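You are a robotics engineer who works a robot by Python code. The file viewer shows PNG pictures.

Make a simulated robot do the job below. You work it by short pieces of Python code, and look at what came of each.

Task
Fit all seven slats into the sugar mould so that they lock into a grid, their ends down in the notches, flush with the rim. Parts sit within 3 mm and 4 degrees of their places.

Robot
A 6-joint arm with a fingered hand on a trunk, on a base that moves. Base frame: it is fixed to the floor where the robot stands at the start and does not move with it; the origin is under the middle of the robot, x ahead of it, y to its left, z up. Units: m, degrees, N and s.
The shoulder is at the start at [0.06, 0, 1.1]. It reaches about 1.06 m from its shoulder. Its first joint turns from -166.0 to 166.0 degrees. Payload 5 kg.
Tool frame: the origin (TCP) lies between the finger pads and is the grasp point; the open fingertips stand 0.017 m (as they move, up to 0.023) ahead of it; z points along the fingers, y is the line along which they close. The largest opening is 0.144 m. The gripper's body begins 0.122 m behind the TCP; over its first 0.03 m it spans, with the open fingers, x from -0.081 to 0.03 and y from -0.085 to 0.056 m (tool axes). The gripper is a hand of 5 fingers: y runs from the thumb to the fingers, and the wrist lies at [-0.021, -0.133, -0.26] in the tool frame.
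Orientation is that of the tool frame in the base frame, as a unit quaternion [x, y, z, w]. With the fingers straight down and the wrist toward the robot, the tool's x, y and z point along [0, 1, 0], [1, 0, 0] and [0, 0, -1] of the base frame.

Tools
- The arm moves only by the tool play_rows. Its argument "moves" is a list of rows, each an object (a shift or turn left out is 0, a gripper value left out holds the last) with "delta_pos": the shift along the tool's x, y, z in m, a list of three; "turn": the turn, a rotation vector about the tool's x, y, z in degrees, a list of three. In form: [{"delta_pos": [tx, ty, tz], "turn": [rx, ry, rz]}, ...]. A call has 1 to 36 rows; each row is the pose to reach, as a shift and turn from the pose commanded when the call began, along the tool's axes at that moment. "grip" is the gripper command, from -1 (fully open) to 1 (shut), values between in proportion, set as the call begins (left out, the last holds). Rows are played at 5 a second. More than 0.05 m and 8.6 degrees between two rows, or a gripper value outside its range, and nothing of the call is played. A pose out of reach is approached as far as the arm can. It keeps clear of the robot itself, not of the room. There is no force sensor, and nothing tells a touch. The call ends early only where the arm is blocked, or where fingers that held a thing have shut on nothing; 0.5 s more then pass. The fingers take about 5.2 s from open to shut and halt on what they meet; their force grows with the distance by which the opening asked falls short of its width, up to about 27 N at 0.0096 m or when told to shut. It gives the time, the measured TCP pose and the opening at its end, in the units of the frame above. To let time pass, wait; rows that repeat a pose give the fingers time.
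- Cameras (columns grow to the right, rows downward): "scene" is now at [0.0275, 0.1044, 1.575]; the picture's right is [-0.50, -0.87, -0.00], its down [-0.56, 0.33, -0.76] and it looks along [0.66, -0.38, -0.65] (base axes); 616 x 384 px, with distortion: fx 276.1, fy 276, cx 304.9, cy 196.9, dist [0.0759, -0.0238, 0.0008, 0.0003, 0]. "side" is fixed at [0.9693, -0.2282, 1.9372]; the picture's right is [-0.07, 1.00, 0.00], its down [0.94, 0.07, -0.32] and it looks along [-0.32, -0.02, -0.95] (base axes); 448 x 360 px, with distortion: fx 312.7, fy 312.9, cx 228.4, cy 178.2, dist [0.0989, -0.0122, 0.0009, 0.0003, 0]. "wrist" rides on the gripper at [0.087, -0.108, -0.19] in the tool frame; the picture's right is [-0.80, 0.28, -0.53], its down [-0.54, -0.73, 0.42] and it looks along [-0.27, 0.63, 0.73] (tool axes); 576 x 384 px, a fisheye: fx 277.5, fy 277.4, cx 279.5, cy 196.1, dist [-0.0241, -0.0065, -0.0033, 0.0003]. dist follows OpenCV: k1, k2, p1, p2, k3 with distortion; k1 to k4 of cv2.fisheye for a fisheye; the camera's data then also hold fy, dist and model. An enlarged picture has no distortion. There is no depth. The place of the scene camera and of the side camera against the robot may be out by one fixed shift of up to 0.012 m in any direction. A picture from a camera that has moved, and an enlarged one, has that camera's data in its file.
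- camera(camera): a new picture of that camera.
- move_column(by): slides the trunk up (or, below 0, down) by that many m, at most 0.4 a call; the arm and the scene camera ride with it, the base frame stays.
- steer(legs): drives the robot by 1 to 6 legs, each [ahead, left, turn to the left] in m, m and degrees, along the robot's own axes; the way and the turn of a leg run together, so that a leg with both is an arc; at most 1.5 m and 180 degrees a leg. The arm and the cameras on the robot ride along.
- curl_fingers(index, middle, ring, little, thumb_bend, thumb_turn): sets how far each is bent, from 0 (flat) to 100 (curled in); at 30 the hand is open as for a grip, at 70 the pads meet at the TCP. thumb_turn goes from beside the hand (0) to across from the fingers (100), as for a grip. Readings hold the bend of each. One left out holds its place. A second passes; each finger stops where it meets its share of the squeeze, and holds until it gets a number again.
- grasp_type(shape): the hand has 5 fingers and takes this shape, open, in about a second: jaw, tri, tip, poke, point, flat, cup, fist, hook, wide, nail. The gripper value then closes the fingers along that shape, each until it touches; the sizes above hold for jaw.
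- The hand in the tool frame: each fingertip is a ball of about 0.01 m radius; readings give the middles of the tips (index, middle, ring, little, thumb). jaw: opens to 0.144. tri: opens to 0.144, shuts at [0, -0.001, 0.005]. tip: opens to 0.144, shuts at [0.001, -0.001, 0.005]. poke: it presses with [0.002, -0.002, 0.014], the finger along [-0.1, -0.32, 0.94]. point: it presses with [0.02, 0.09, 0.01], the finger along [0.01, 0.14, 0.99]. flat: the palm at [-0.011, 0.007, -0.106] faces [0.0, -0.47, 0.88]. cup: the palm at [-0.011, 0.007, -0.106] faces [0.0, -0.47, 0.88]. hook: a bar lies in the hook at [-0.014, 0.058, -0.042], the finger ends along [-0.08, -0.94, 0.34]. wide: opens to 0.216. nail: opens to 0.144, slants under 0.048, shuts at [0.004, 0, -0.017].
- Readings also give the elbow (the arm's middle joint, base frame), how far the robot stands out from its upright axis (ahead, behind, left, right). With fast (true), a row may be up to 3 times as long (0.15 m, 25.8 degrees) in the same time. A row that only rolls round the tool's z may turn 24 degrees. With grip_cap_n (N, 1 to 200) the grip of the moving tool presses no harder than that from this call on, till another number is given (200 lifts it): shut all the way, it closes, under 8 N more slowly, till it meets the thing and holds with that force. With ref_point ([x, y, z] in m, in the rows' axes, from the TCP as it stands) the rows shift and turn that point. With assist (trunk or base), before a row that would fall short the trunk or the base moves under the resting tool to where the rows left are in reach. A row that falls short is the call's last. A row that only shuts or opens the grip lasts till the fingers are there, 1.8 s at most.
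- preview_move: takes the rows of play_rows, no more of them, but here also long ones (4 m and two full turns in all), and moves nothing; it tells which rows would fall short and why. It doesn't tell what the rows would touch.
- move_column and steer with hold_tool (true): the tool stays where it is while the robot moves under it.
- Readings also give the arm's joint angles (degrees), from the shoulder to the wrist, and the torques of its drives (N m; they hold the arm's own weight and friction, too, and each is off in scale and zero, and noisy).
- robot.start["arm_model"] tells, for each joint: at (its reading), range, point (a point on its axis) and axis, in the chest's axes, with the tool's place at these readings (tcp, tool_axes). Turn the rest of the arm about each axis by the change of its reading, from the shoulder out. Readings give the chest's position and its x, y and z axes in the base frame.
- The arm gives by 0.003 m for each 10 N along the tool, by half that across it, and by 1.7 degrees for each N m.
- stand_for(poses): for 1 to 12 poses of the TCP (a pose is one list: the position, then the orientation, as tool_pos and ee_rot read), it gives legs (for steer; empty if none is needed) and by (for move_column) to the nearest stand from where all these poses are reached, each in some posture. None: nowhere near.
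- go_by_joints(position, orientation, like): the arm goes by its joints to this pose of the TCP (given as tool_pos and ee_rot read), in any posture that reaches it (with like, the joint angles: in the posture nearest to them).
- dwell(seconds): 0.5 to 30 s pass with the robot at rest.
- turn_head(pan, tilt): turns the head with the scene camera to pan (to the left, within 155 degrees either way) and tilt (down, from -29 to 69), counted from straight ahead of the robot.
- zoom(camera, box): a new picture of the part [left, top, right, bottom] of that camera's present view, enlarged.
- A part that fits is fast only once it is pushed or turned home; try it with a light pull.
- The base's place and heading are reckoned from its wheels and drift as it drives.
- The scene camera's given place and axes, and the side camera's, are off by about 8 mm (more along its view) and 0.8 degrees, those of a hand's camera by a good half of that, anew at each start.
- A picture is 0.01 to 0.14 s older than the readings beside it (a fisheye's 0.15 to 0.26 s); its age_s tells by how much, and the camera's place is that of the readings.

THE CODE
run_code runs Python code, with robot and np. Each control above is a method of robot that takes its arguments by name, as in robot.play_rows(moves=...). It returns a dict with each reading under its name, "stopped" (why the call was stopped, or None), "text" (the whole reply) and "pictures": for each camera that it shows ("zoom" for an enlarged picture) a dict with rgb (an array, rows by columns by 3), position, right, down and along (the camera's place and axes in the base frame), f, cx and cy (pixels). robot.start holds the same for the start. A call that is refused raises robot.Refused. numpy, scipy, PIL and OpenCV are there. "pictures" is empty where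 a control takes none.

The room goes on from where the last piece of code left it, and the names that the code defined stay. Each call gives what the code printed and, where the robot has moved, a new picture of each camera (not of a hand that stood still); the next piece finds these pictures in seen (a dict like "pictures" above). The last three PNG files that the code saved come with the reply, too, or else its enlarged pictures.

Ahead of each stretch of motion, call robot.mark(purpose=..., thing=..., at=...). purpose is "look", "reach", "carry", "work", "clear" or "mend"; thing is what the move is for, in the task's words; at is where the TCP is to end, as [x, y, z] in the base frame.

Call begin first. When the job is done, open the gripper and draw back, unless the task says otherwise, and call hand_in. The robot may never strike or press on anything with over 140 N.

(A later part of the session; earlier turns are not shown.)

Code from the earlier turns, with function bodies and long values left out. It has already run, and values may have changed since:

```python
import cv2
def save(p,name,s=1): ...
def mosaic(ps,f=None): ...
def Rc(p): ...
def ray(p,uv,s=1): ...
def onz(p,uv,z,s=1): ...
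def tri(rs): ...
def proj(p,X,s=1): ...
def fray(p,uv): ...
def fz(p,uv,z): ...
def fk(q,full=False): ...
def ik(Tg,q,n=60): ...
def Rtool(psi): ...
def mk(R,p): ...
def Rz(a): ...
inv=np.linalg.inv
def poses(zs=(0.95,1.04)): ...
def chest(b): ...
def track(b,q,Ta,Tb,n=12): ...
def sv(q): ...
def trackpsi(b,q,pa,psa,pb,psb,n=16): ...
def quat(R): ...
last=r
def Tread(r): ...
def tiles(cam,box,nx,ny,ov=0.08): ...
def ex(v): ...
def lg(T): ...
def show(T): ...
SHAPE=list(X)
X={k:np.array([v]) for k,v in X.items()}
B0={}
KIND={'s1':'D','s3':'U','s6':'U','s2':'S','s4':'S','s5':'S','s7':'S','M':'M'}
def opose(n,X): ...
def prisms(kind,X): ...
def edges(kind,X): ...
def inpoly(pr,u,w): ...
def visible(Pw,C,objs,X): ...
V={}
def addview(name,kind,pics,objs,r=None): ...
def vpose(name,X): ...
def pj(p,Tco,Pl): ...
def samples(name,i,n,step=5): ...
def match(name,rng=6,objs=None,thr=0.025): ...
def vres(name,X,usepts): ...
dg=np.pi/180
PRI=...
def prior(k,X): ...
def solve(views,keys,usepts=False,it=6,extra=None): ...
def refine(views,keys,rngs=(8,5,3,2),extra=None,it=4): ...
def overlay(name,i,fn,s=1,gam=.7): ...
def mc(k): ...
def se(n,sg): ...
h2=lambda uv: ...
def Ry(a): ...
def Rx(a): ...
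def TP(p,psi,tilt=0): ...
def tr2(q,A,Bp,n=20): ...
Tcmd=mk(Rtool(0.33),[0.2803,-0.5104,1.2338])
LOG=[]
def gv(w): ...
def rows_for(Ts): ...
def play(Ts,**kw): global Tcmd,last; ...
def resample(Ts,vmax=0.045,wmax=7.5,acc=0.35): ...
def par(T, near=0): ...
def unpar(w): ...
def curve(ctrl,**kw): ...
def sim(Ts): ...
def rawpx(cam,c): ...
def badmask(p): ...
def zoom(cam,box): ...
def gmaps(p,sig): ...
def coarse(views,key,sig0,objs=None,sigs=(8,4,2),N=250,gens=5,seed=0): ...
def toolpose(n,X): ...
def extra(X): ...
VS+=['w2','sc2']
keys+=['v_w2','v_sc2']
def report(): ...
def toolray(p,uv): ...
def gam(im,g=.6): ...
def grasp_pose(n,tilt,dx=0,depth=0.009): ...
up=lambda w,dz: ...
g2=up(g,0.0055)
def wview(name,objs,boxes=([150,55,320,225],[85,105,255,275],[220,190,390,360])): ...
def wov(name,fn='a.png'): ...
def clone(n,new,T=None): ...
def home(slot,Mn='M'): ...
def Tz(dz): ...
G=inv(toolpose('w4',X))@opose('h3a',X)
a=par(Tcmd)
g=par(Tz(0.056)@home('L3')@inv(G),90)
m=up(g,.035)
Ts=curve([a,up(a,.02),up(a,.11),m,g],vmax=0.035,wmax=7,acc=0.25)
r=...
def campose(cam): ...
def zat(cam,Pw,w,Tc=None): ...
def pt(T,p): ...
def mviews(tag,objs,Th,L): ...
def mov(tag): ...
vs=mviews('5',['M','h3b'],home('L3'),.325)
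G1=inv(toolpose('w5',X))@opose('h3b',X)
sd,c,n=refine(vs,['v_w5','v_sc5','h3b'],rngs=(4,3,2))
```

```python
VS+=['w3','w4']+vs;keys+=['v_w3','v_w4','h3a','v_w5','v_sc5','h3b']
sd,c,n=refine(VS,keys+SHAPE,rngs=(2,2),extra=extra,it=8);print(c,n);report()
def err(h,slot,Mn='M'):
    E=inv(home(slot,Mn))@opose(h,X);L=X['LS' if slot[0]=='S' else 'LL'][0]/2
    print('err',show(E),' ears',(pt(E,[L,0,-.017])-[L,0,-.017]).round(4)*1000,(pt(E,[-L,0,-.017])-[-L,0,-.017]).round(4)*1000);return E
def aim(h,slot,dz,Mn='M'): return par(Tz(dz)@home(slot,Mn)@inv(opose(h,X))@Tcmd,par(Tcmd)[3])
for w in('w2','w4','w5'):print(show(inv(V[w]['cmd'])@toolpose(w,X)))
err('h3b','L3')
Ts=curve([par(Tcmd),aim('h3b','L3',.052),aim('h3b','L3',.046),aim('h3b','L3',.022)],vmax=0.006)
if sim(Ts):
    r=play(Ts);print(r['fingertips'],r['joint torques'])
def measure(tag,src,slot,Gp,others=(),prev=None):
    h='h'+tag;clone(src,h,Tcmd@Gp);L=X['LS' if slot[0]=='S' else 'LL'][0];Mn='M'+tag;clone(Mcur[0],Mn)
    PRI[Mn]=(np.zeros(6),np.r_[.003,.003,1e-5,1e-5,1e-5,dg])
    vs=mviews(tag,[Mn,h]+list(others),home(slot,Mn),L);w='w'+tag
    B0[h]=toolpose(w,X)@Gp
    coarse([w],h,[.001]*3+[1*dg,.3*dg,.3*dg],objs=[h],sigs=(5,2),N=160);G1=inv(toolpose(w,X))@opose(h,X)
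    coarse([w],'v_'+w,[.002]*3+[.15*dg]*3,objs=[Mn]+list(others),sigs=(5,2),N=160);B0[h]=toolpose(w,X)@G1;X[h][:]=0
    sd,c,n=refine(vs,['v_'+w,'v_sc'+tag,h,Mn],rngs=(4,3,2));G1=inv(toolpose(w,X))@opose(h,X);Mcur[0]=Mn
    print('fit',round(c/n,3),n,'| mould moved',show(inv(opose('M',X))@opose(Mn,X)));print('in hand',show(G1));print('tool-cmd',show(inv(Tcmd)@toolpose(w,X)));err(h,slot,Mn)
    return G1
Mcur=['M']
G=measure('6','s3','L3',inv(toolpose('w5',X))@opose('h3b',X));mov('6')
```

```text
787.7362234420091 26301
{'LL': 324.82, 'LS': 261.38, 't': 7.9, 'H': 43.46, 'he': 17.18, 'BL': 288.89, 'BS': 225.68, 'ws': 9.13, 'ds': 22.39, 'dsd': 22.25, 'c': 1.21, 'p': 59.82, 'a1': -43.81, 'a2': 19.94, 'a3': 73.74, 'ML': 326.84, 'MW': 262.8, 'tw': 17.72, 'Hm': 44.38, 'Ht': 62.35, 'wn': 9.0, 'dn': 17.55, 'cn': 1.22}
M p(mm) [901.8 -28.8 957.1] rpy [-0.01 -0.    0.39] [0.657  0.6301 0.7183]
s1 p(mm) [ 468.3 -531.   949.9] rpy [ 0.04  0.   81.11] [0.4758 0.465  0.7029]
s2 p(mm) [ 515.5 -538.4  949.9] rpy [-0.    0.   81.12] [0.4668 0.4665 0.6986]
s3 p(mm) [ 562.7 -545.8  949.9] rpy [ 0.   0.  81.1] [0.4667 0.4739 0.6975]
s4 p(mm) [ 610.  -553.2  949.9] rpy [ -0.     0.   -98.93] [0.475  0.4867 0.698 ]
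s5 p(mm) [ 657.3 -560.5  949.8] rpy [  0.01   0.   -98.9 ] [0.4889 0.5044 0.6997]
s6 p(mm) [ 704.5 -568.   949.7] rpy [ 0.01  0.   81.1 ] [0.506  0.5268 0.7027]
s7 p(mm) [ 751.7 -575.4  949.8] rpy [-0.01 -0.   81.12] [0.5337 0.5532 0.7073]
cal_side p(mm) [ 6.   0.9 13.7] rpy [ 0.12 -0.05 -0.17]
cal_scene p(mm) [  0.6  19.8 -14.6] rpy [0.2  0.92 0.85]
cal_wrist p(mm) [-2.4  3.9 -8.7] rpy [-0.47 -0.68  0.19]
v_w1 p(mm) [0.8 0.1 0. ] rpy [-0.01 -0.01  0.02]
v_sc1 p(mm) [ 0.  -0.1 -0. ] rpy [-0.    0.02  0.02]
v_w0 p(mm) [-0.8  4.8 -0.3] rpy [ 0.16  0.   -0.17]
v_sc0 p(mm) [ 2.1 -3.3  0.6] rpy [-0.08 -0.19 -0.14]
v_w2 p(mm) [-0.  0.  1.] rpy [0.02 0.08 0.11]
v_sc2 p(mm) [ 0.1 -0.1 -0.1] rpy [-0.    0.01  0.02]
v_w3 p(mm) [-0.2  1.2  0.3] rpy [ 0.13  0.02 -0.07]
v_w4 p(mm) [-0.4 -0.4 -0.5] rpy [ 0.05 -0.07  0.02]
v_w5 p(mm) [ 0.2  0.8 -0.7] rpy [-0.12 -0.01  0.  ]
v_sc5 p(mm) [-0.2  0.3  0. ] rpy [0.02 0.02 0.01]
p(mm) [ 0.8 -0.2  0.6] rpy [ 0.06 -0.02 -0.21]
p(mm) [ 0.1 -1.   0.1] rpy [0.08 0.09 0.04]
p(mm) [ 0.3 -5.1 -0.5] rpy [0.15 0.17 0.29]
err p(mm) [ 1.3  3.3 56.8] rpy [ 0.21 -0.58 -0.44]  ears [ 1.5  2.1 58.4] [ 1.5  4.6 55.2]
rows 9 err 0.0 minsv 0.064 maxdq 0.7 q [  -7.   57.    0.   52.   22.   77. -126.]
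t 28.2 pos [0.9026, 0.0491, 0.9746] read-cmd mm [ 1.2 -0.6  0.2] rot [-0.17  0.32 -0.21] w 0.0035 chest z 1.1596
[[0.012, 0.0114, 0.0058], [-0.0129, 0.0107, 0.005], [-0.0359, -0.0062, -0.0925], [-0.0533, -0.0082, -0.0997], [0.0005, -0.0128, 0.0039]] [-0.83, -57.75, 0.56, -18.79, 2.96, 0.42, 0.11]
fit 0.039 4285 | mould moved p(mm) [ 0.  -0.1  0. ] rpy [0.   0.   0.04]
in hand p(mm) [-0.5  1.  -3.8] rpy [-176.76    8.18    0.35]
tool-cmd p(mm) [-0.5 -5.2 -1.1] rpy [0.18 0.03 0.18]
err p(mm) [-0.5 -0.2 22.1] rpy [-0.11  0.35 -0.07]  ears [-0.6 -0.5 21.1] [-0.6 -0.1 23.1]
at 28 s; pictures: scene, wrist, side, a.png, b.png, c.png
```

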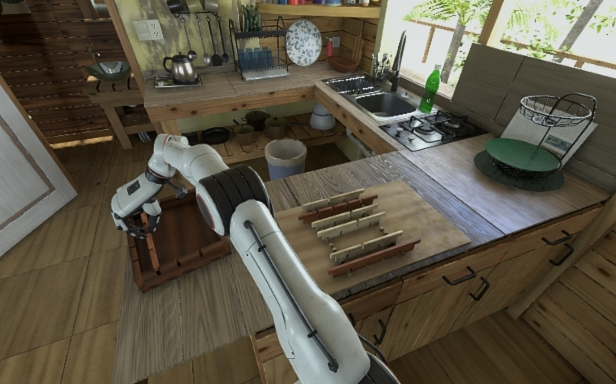

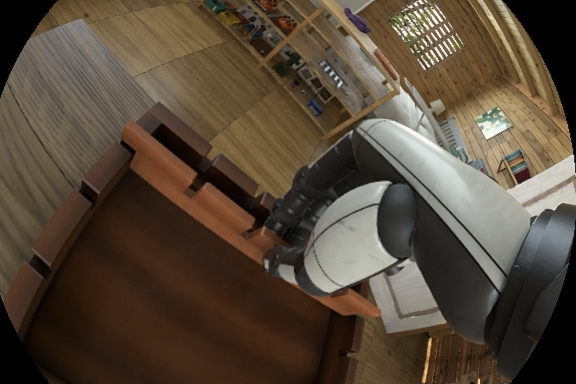

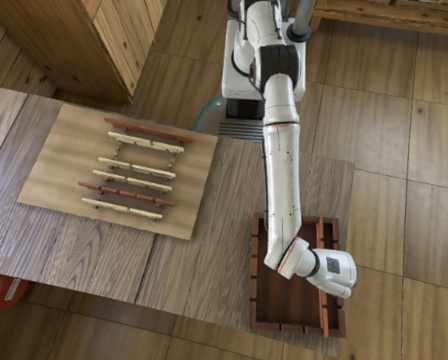

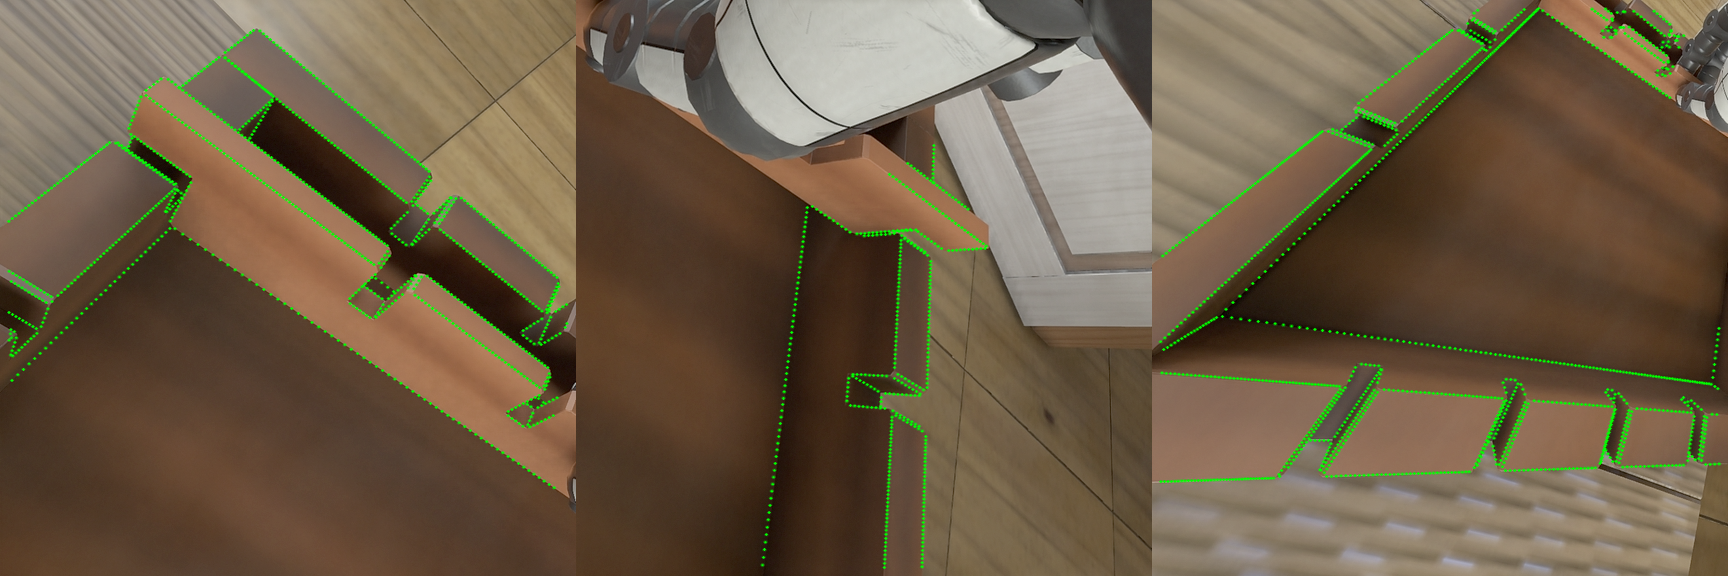

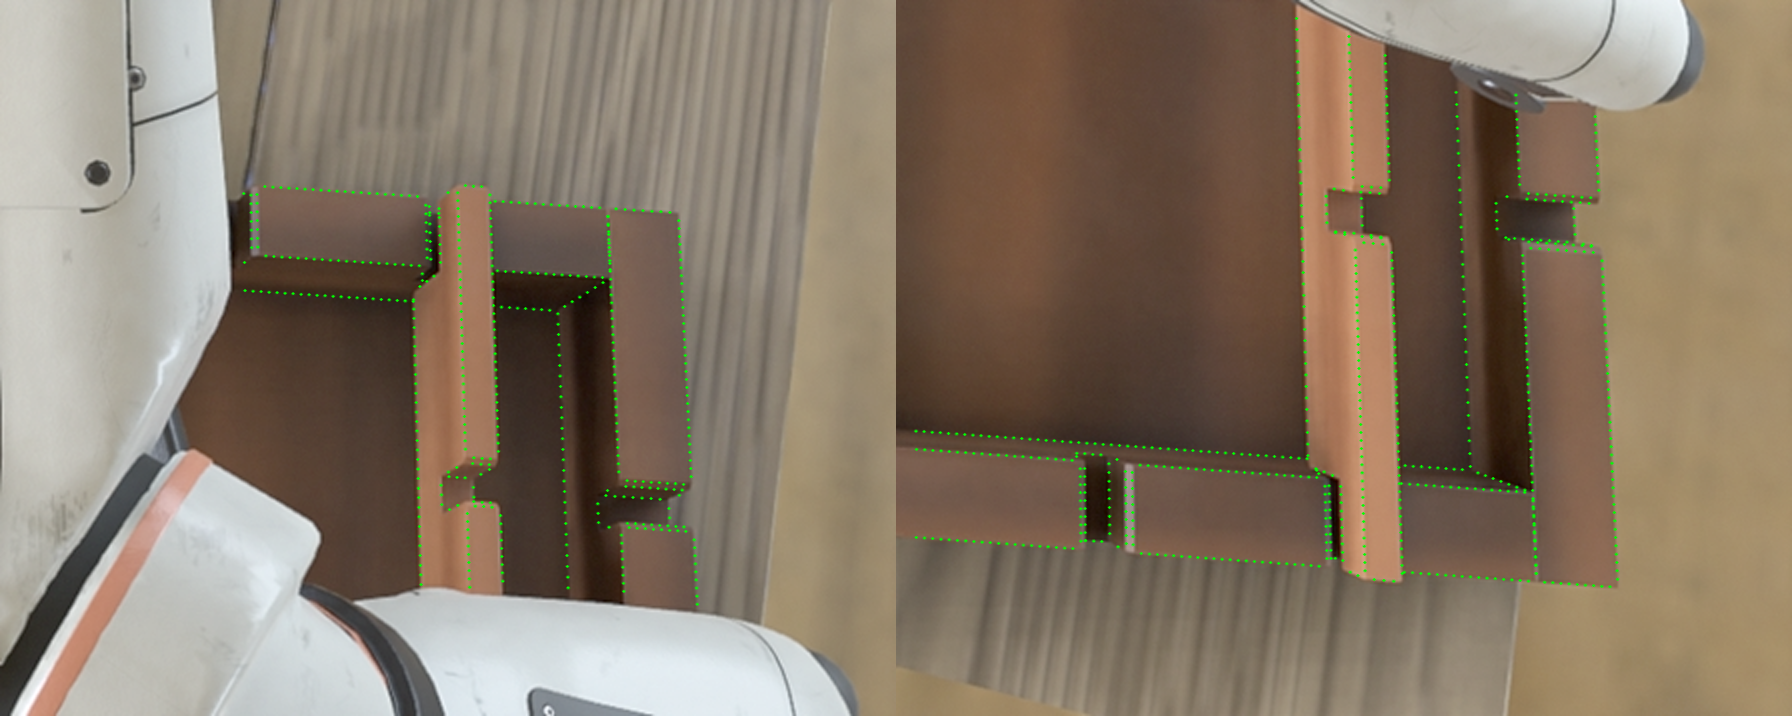

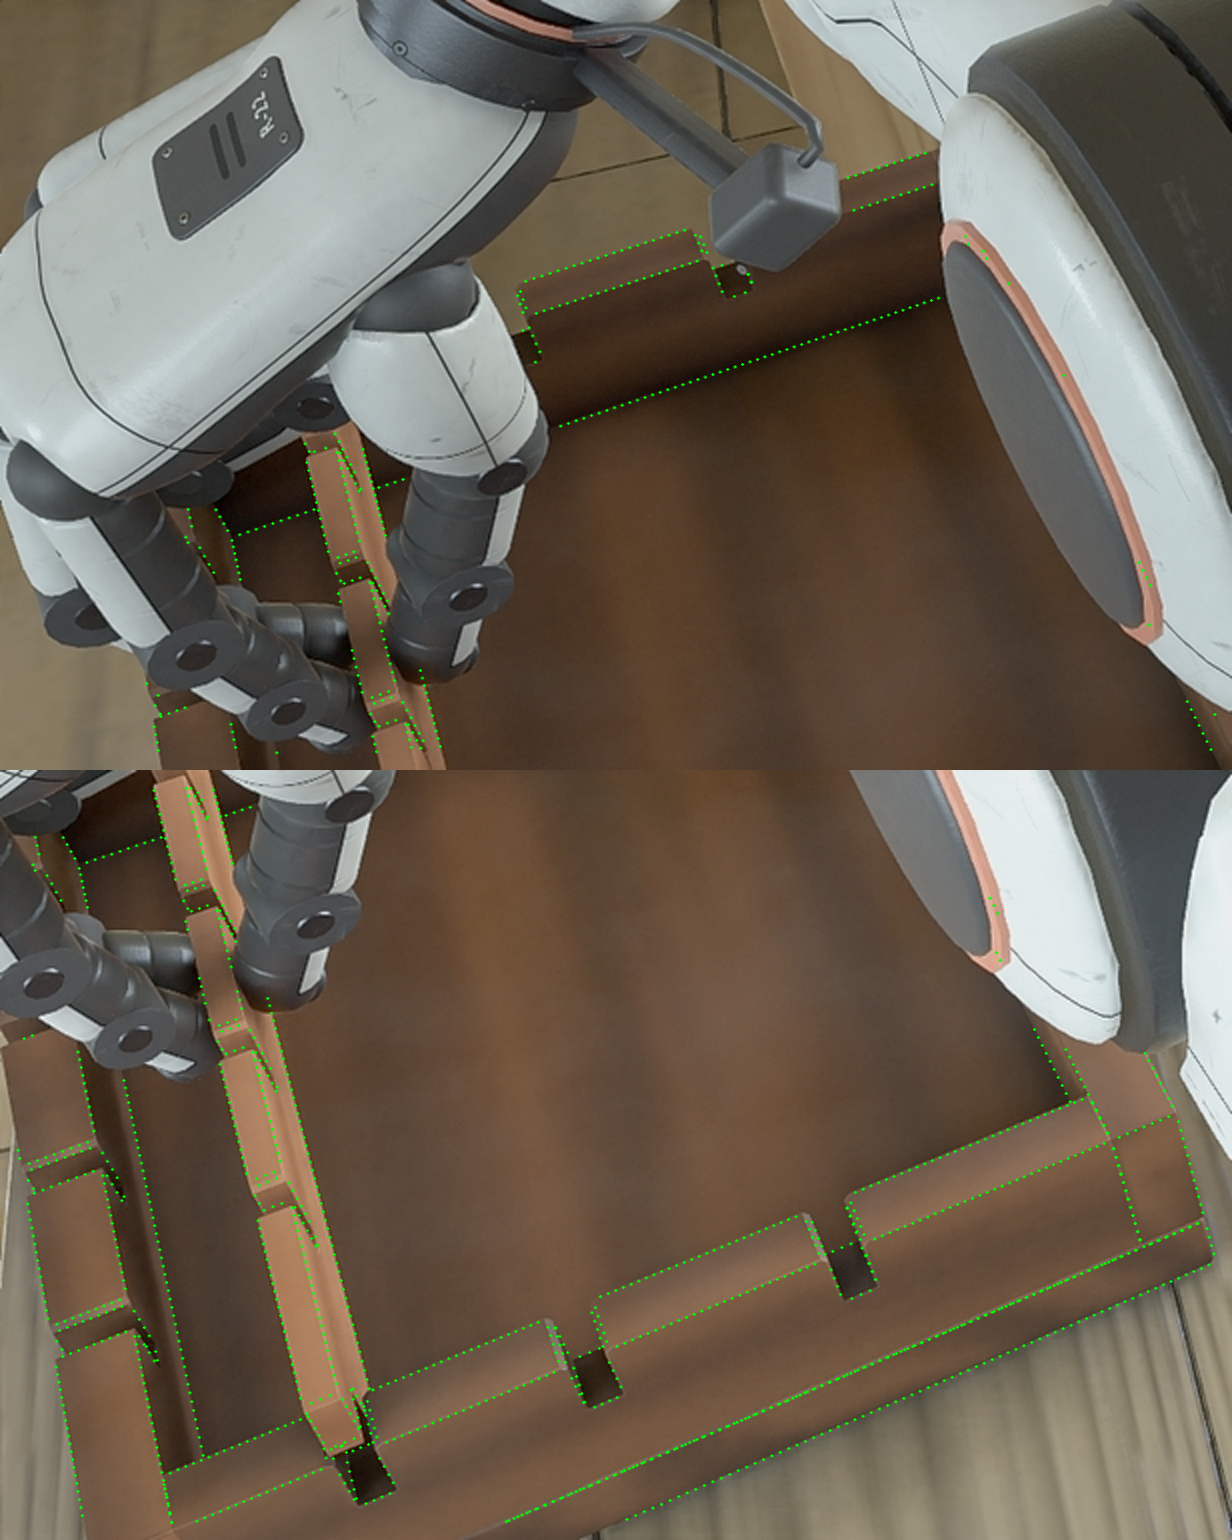

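```python
Ts=curve([par(Tcmd),aim('h6','L3',.018,'M6'),aim('h6','L3',.003,'M6')],vmax=0.005)
r=play(Ts);print(r['fingertips'],r['joint torques'])
G=measure('7','s3','L3',G)
def mov2(tag):
    a=np.hstack([overlay('w'+tag,i,None) for i in range(2)]+[cv2.resize(overlay('sc'+tag,1,None),(922,576))]);b_=np.hstack([overlay('sd'+tag,i,None,2) for i in range(2)])
    b_=np.pad(b_,((0,0),(0,a.shape[1]-b_.shape[1]),(0,0)));save(cv2.resize(np.vstack([a,b_]),None,fx=.7,fy=.7,interpolation=cv2.INTER_AREA),'a.png')
mov2('7')
```

```text
t 30.1 pos [0.9017, 0.0492, 0.9561] read-cmd mm [ 0.8 -0.2  0.8] rot [-0.06 -0.15 -0.29] w 0.003 chest z 1.1596
[[0.0119, 0.0102, 0.0057], [-0.0116, 0.0109, 0.0047], [-0.0359, -0.0062, -0.0925], [-0.0533, -0.0082, -0.0997], [0.0005, -0.0128, 0.0039]] [-2.1, -56.68, 0.42, -17.36, 3.11, 0.81, 0.25]
fit 0.044 4228 | mould moved p(mm) [ 0.  -0.1  0. ] rpy [0.   0.   0.02]
in hand p(mm) [-0.6  0.7 -3.8] rpy [-176.64    8.5     0.26]
tool-cmd p(mm) [-0.3 -4.5 -1.1] rpy [ 0.09 -0.28  0.27]
err p(mm) [ 0.1 -0.5  3.1] rpy [ 0.03 -0.02  0.03]  ears [ 0.1 -0.4  3.1] [ 0.1 -0.6  3. ]
at 30 s; pictures: scene, wrist, side, a.png
```

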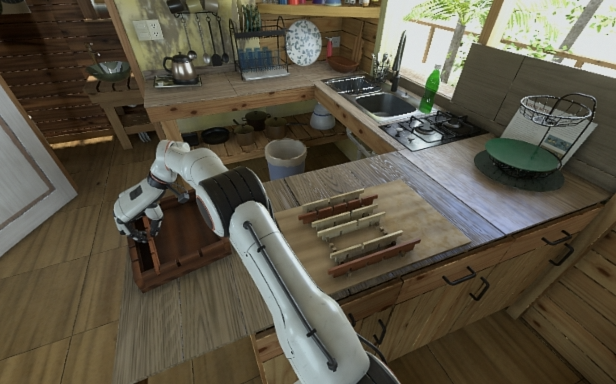

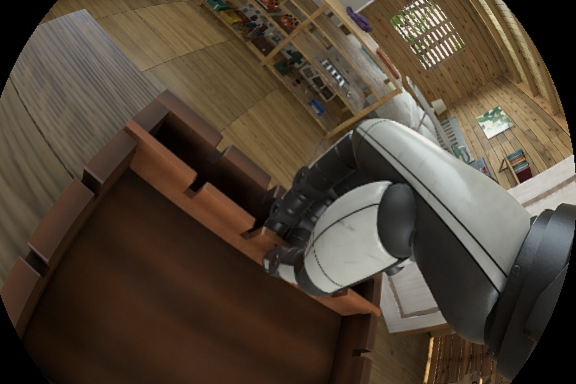

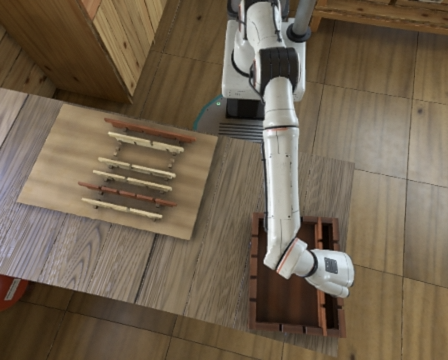

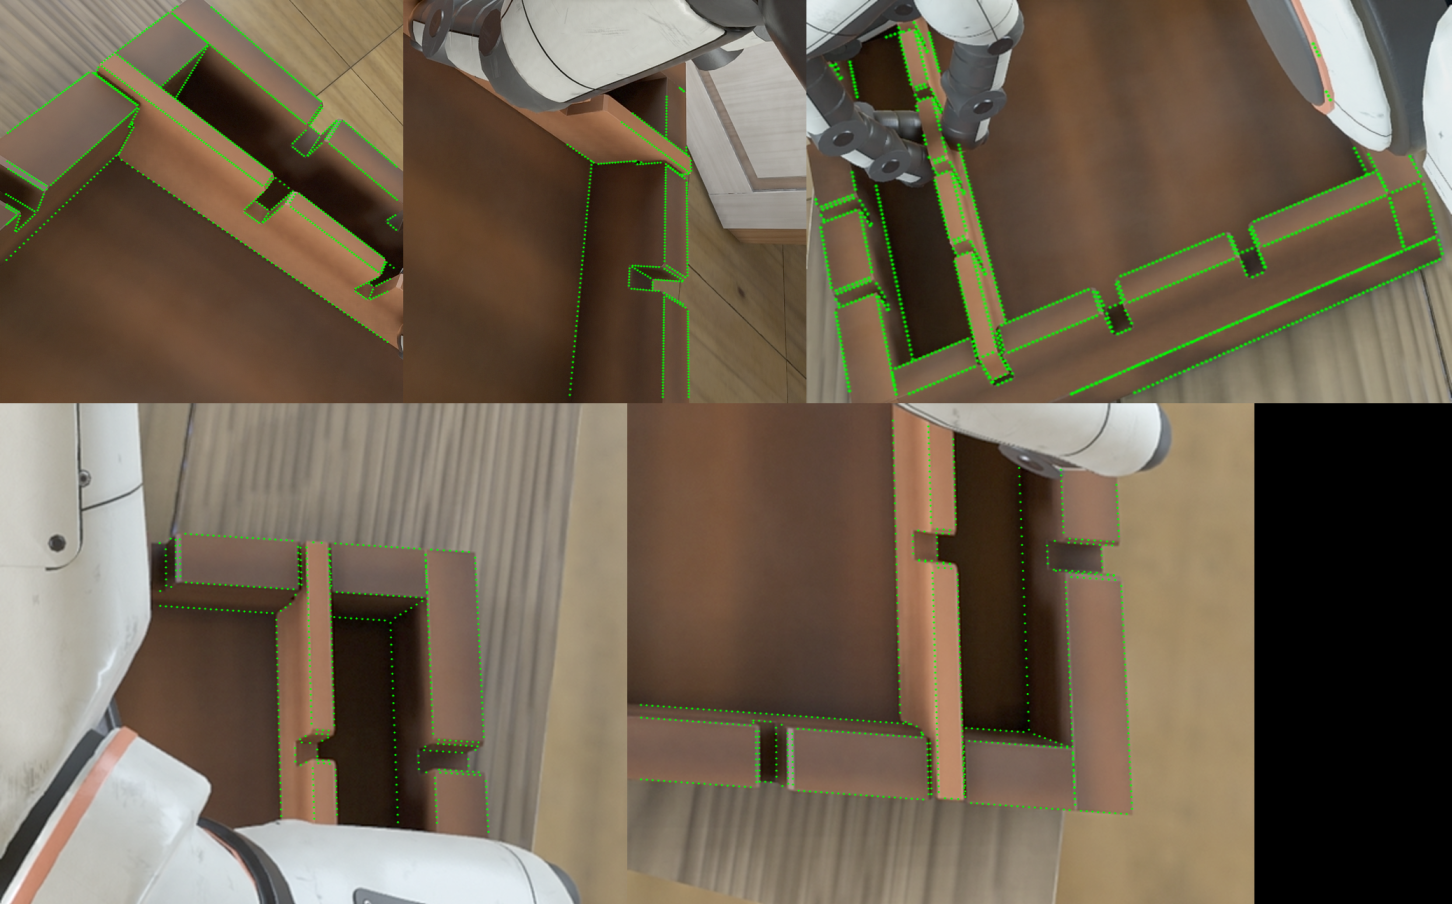

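```python
a=par(Tcmd,90);side_=lambda w,d:np.array(w)+np.r_[Rtool(w[3])[:,1]*d,0,0,0]
robot.mark(purpose='clear',thing='long slat with slots up',at=up(a,.03)[:3].tolist())
r=play([unpar(up(a,-.001)),unpar(side_(up(a,.0),-.0005)),unpar(side_(up(a,.003),-.001)),unpar(side_(up(a,.012),-.001)),unpar(side_(up(a,.024),-.001)),unpar(side_(up(a,.032),-.001))],grip=gv(0.015));print(r['fingertips'])
def check(tag,placed,wrist=True):
    Mn='M'+tag;clone(Mcur[0],Mn);PRI[Mn]=(np.zeros(6),np.r_[.003,.003,1e-5,1e-5,1e-5,dg]);objs=[Mn]
    for slot,src in placed.items():
        clone(src,slot,home(slot,Mn)@REL.get(slot,np.eye(4)));objs.append(slot);PRI[slot]=(np.zeros(6),np.r_[.003,.003,.005,3*dg,2*dg,dg])
    TM=opose(Mn,X);vs=['sd'+tag,'sc'+tag];ks=objs+['v_sc'+tag]
    Tc=campose('side');addview('sd'+tag,'side',[zat('side',pt(TM,[sx*.1,sy*.055,0]),74,Tc) for sx in(-1,1) for sy in(-1,1)],objs)
    Tc=campose('scene');addview('sc'+tag,'scene',[zat('scene',pt(TM,[s*.1,0,0]),104,Tc) for s in(1,-1)],objs)
    if wrist:
        wview('w'+tag,objs,([95,105,265,275],[270,250,400,380],[20,170,190,340]));vs.append('w'+tag);ks.append('v_w'+tag)
        coarse(['w'+tag],'v_w'+tag,[.002]*3+[.15*dg]*3,sigs=(5,2),N=160)
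    sd,c,n=refine(vs,ks,rngs=(5,3,2));Mcur[0]=Mn
    print('fit',round(c/n,3),n,'| mould moved',show(inv(opose('M',X))@opose(Mn,X)))
    for slot in placed: print(slot,end=' ');REL[slot]=err(slot,slot,Mn)
REL={};placed={'L3':'s3'}
check('8',placed);wov('w8')
```

```text
t 31.7 pos [0.9035, 0.0484, 0.9894] read-cmd mm [ 2.6 -0.   2.1] rot [-0.06 -0.15 -0.29] w 0.0153 chest z 1.1596
[[0.0127, 0.0171, 0.0065], [-0.0128, 0.0174, 0.0057], [-0.0358, -0.0088, -0.0802], [-0.0523, -0.0109, -0.0886], [0.0001, -0.0188, 0.0045]]
fit 0.042 5260 | mould moved p(mm) [-0.1 -0.  -0. ] rpy [0. 0. 0.]
L3 err p(mm) [-0.2 -0.5  0.2] rpy [ 0.03 -0.01 -0.01]  ears [-0.2 -0.5  0.2] [-0.2 -0.4  0.2]
at 32 s; pictures: scene, wrist, side, a.png
```

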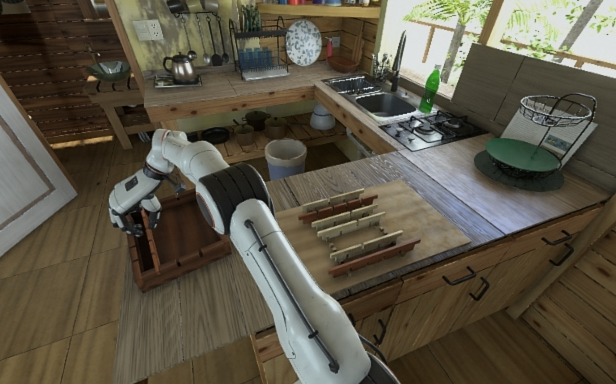

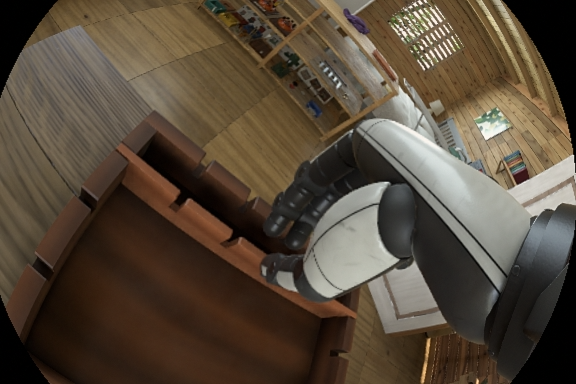

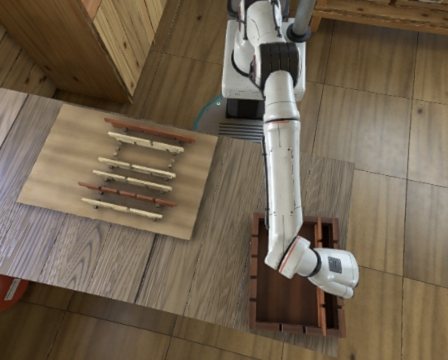

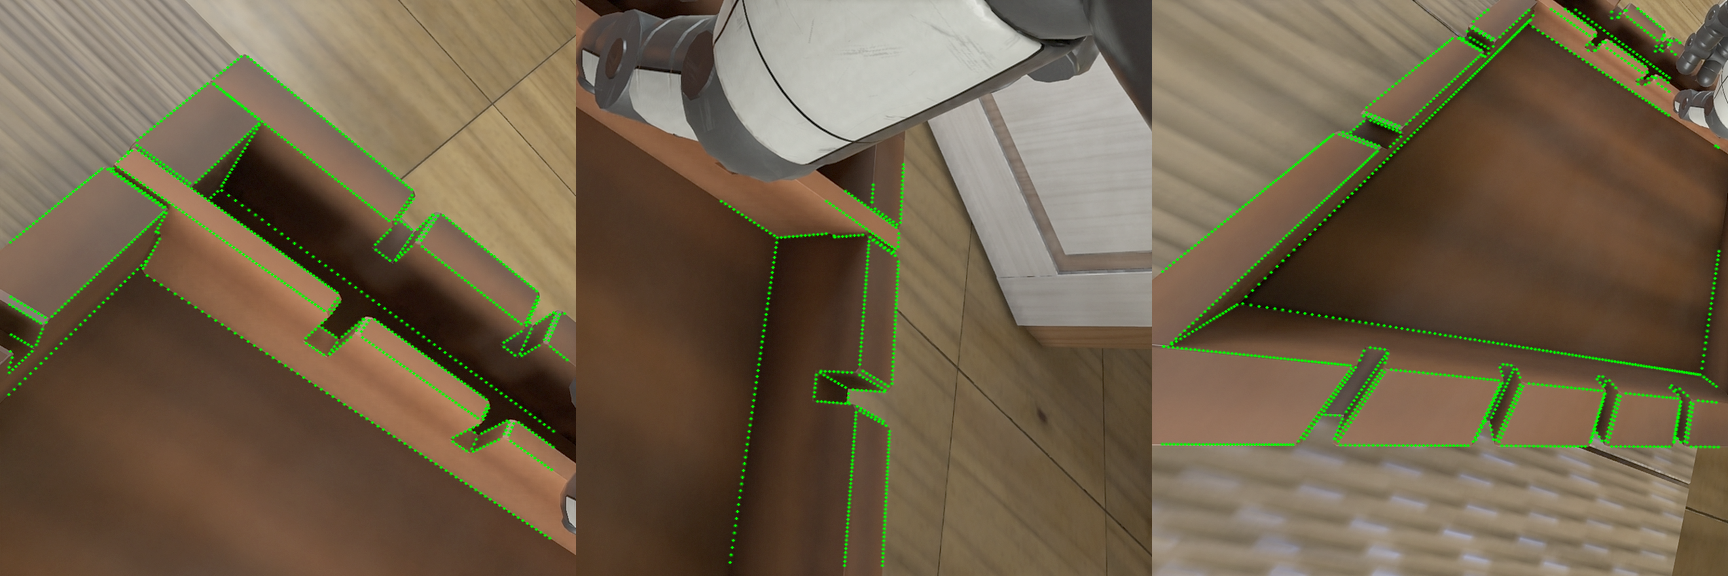

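```python
rack=['s1','s2','s4','s5','s6','s7']
def gpar(n,tilt,dx,near,depth=.0035):
    g=par(grasp_pose(n,tilt,dx,depth),near);g[5]=-3.5;return side_(g,-.0007)
def rackview(tag,n):
    w='w'+tag;wview(w,rack);coarse([w],'v_'+w,[.002]*3+[.15*dg]*3,sigs=(6,3,2),N=160);sd,c,m=refine([w],['v_'+w],rngs=(4,3,2))
    print('fit',round(c/m,3),m,'slat in tool',show(inv(toolpose(w,X))@opose(n,X)),'\ntool-cmd',show(inv(Tcmd)@toolpose(w,X)));return w
g=gpar('s6',8,.0005,0);a=par(Tcmd,90)
Ts=curve([a,up(a,.05),up(g,.10),up(g,.032)],vmax=0.04,wmax=7.5,acc=0.3)
if sim(Ts):
    robot.mark(purpose='reach',thing='second long slat with slots up',at=g[:3].tolist())
    r=play(Ts)
    w=rackview('9','s6');wov(w)
```

```text
rows 21 err 0.0 minsv 0.04 maxdq 8.1 q [ 42.  24.   0. 107.  50.  21. -89.]
t 36.8 pos [0.7065, -0.5678, 0.9784] read-cmd mm [ 2.6 -0.4  0.2] rot [0.3  0.08 0.04] w 0.0153 chest z 1.1596
fit 0.03 1750 slat in tool p(mm) [ 4.4 -0.7 28.7] rpy [-176.64    7.96   -0.1 ] 
tool-cmd p(mm) [-1.  -0.2 -0.4] rpy [0.15 0.04 0.08]
at 37 s; pictures: scene, wrist, side, a.png
```

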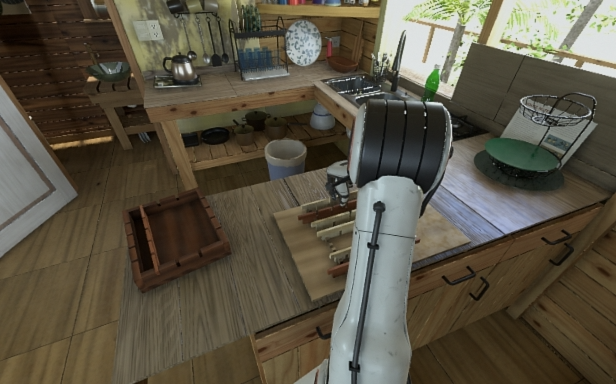

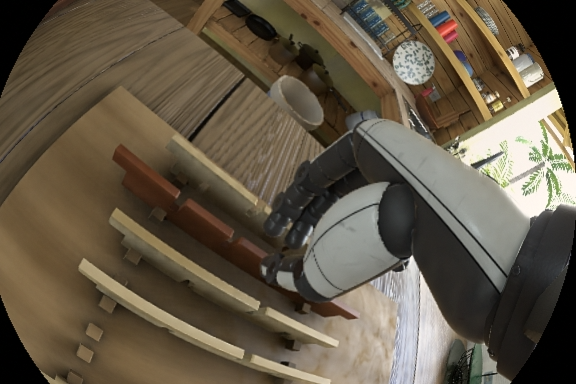

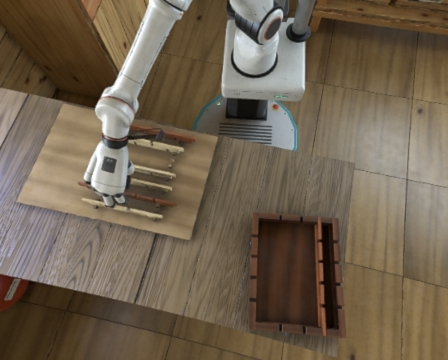

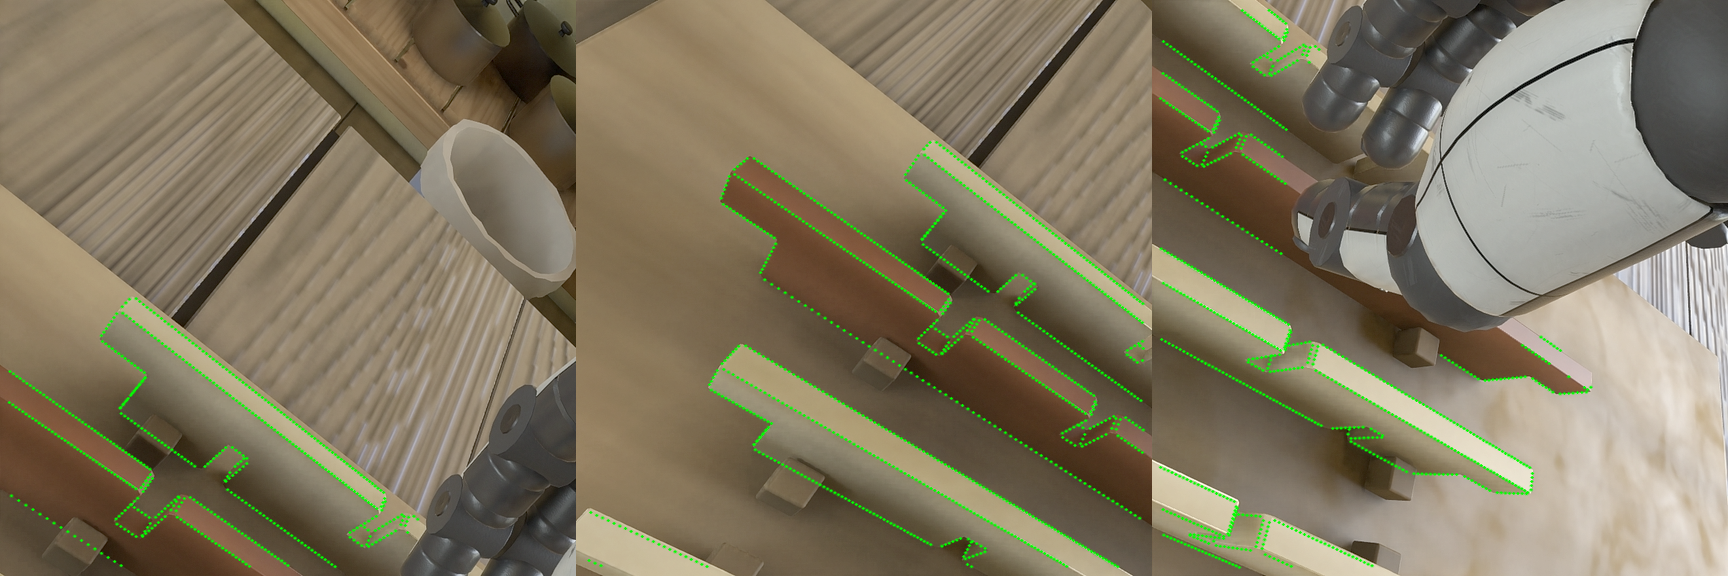

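```python
def pick(w,n,g,thing):
    g=par(Tcmd@inv(toolpose(w,X))@unpar(g),g[3]);a=par(Tcmd,g[3])
    robot.mark(purpose='reach',thing=thing,at=g[:3].tolist())
    r=play(curve([a,up(g,.018),up(g,.002)],vmax=0.01,acc=.5))
    if r['tool_pos'][2]-Tcmd[2,3]>0.0035: raise RuntimeError('resting on something')
    r=play([unpar(up(g,.001)),unpar(g),unpar(g)],grip=1,grip_cap_n=18);print(r['fingertips'])
    w2=w+'g';h='h'+w2;clone(n,h);rack.remove(n);wview(w2,rack+[h],([150,55,320,225],[85,105,255,275],[220,190,390,360]))
    coarse([w2],'v_'+w2,[.0015]*3+[.15*dg]*3,sigs=(4,2),N=160);sd,c,m=refine([w2],['v_'+w2,h],rngs=(5,3,2))
    G=inv(toolpose(w2,X))@opose(h,X);print('fit',round(c/m,3),m,'in hand',show(G),'moved',show(ex(X[h])));return G
def carry(G,slot,OFF,near_a,near_g,thing,lift=.11,over=.035,dz=.054,mid=None):
    a=par(Tcmd,near_a);g=par(Tz(dz)@home(slot,Mcur[0])@inv(G)@inv(OFF),near_g)
    Ts=curve([a,up(a,.02),up(a,lift)]+(mid or [])+[up(g,over),g],vmax=0.035,wmax=7.5,acc=0.25)
    if not sim(Ts): raise RuntimeError('path')
    tx=robot.preview_move(moves=rows_for(Ts[:36]))['text']
    if not tx.startswith('every row'): raise RuntimeError(tx)
    robot.mark(purpose='carry',thing=thing,at=up(g,-dz)[:3].tolist());play(Ts)
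G=pick('w9','s6',g,'second long slat with slots up')
assert -0.007<G[2,3]<-0.0015 and last['grip_width']>0.002
OFFL=inv(V['w5']['cmd'])@toolpose('w5',X)
carry(G,'L1',OFFL,0,90,'second long slat with slots up')
G=measure('10','s6','L1',G,['L3']);mov2('10')
```

```text
t 38.1 pos [0.7056, -0.5671, 0.9469] read-cmd mm [ 1.2 -0.5 -0.8] rot [ 0.28  0.14 -0.05] w 0.0153 chest z 1.1596
t 39.2 pos [0.7068, -0.5655, 0.9446] read-cmd mm [ 2.4  1.1 -1.1] rot [0.27 0.14 0.02] w 0.004 chest z 1.1596
[[0.0122, 0.0117, 0.0059], [-0.0136, 0.0121, 0.0058], [-0.0351, -0.0108, -0.0815], [-0.0505, -0.0106, -0.0911], [0.0005, -0.0117, 0.0041]]
fit 0.029 1822 in hand p(mm) [-3.1  0.6 -4.4] rpy [-177.2     7.88    0.26] moved p(mm) [0.3 0.8 0.3] rpy [-0.5   0.03 -0.28]
rows 22 err 0.0 minsv 0.036 maxdq 8.2 q [   3.   54.    0.   52.   17.   87. -134.]
t 44.2 pos [0.9034, -0.0667, 1.007] read-cmd mm [3.6 1.2 0.9] rot [ 0.17 -0.32 -0.07] w 0.0044 chest z 1.1602
fit 0.032 5390 | mould moved p(mm) [0. 0. 0.] rpy [ 0.  0. -0.]
in hand p(mm) [-3.   1.6 -5.1] rpy [-175.28    7.34    0.07]
tool-cmd p(mm) [-1.7 -2.6  0.5] rpy [-0.02 -0.28  0.08]
err p(mm) [-1.7 -3.5 54.3] rpy [1.8  1.01 0.37]  ears [-2.  -1.9 51.4] [-1.9 -4.  57.2]
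at 44 s; pictures: scene, wrist, side, a.png
```

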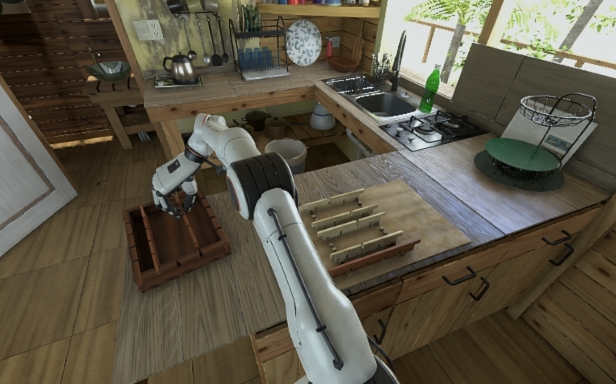

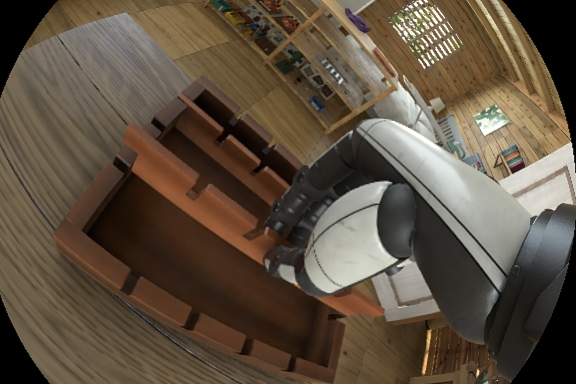

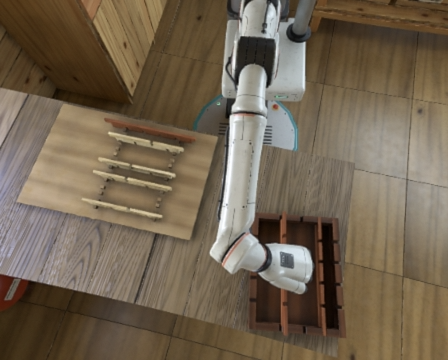

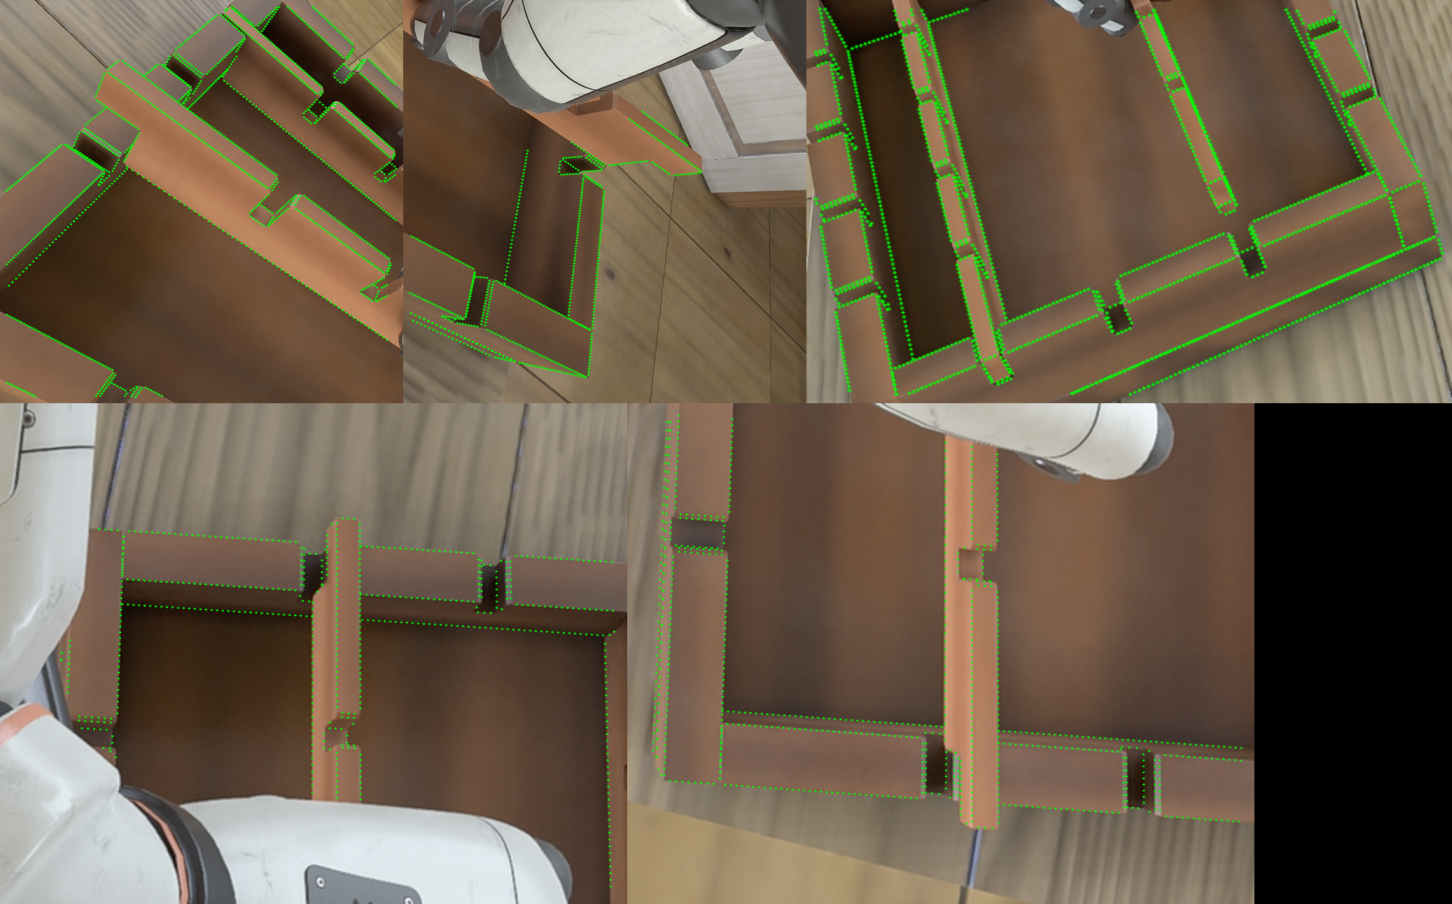

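```python
def lower(tag,slot,dzs,vmax=0.006):
    Ts=curve([par(Tcmd)]+[aim('h'+tag,slot,d,'M'+tag) for d in dzs],vmax=vmax,wmax=1.5)
    if not sim(Ts): raise RuntimeError('path')
    r=play(Ts);print(r['joint torques'])
lower('10','L1',[.051,.046,.022])
G=measure('11','s6','L1',G,['L3'])
```

```text
rows 9 err 0.0 minsv 0.067 maxdq 0.7 q [   4.   56.    0.   53.   19.   86. -136.]
t 46.5 pos [0.9015, -0.0701, 0.9755] read-cmd mm [3.5 1.1 1.6] rot [-0.25 -0.19  0.3 ] w 0.0031 chest z 1.1602
[-1.31, -54.92, 0.33, -15.96, 2.63, 1.4, 0.34]
fit 0.034 5342 | mould moved p(mm) [0. 0. 0.] rpy [0.   0.   0.01]
in hand p(mm) [-3.7  1.7 -4.4] rpy [-175.28    8.95   -1.22]
tool-cmd p(mm) [-1.2 -2.7 -0.2] rpy [ 0.21 -0.23 -0.27]
err p(mm) [-0.2  0.1 22. ] rpy [ 0.43 -1.54  1.71]  ears [ 0.1  5.1 26.3] [ 0.4 -4.6 17.6]
at 47 s; pictures: scene, wrist, side, 135_zoom.png, 137_zoom.png, 138_zoom.png
```

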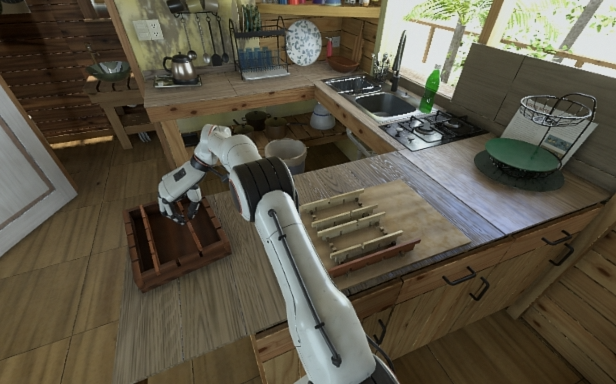

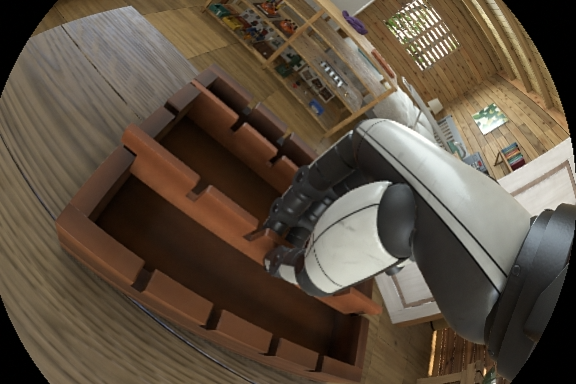

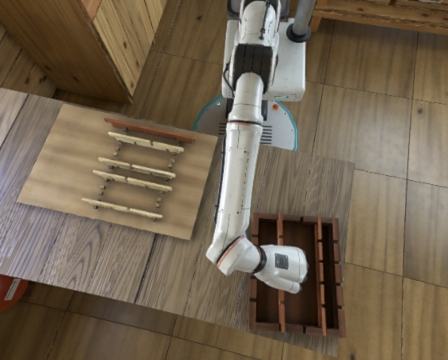

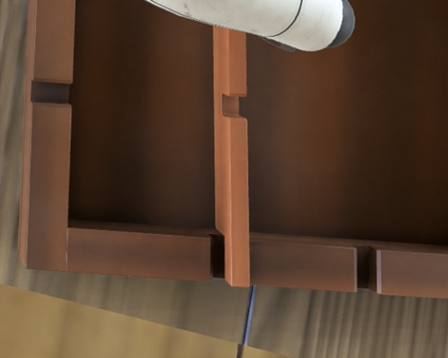

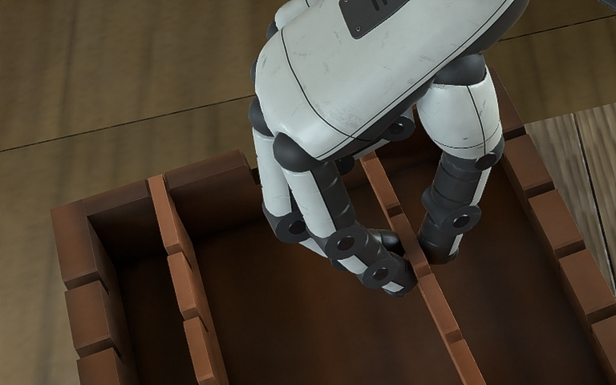

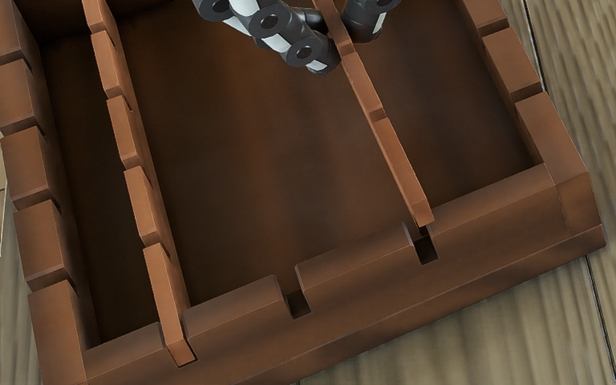

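```python
print(LOG[-2][1]['fingertips'],LOG[-1][1]['fingertips'],sep='\n')
lower('11','L1',[.0225])
G=measure('12','s6','L1',G,['L3']);mov2('12');print(last['fingertips'])
```

```text
[[0.0122, 0.0117, 0.0059], [-0.0136, 0.0121, 0.0058], [-0.0352, -0.007, -0.0923], [-0.0523, -0.0076, -0.1004], [0.0005, -0.0117, 0.0041]]
[[0.0125, 0.0103, 0.0055], [-0.0121, 0.0106, 0.0072], [-0.0362, -0.0073, -0.0931], [-0.0529, -0.0067, -0.1004], [-0.0003, -0.0125, 0.0037]]
rows 4 err 0.0 minsv 0.069 maxdq 1.6 q [   4.   54.    0.   58.   23.   82. -136.]
t 48.4 pos [0.899, -0.0707, 0.9751] read-cmd mm [0.9 0.3 0.7] rot [0.08 0.14 0.29] w 0.0041 chest z 1.1602
[-0.81, -54.68, 0.45, -16.72, 2.97, 1.09, 0.16]
fit 0.034 5164 | mould moved p(mm) [0. 0. 0.] rpy [0.   0.   0.01]
in hand p(mm) [-3.3  0.3 -6.1] rpy [-176.02    7.67    0.64]
tool-cmd p(mm) [-0.6 -2.7  0.3] rpy [-0.01  0.16 -0.24]
err p(mm) [ 1.2  1.3 23.4] rpy [-1.25  0.73 -1.91]  ears [ 0.9 -4.4 21.4] [ 1.1  6.4 25.5]
[[0.0126, 0.0111, 0.0064], [-0.0128, 0.0107, 0.0047], [-0.0356, -0.0059, -0.0932], [-0.0529, -0.0067, -0.1004], [-0.0003, -0.0125, 0.0037]]
at 48 s; pictures: scene, wrist, side, a.png
```

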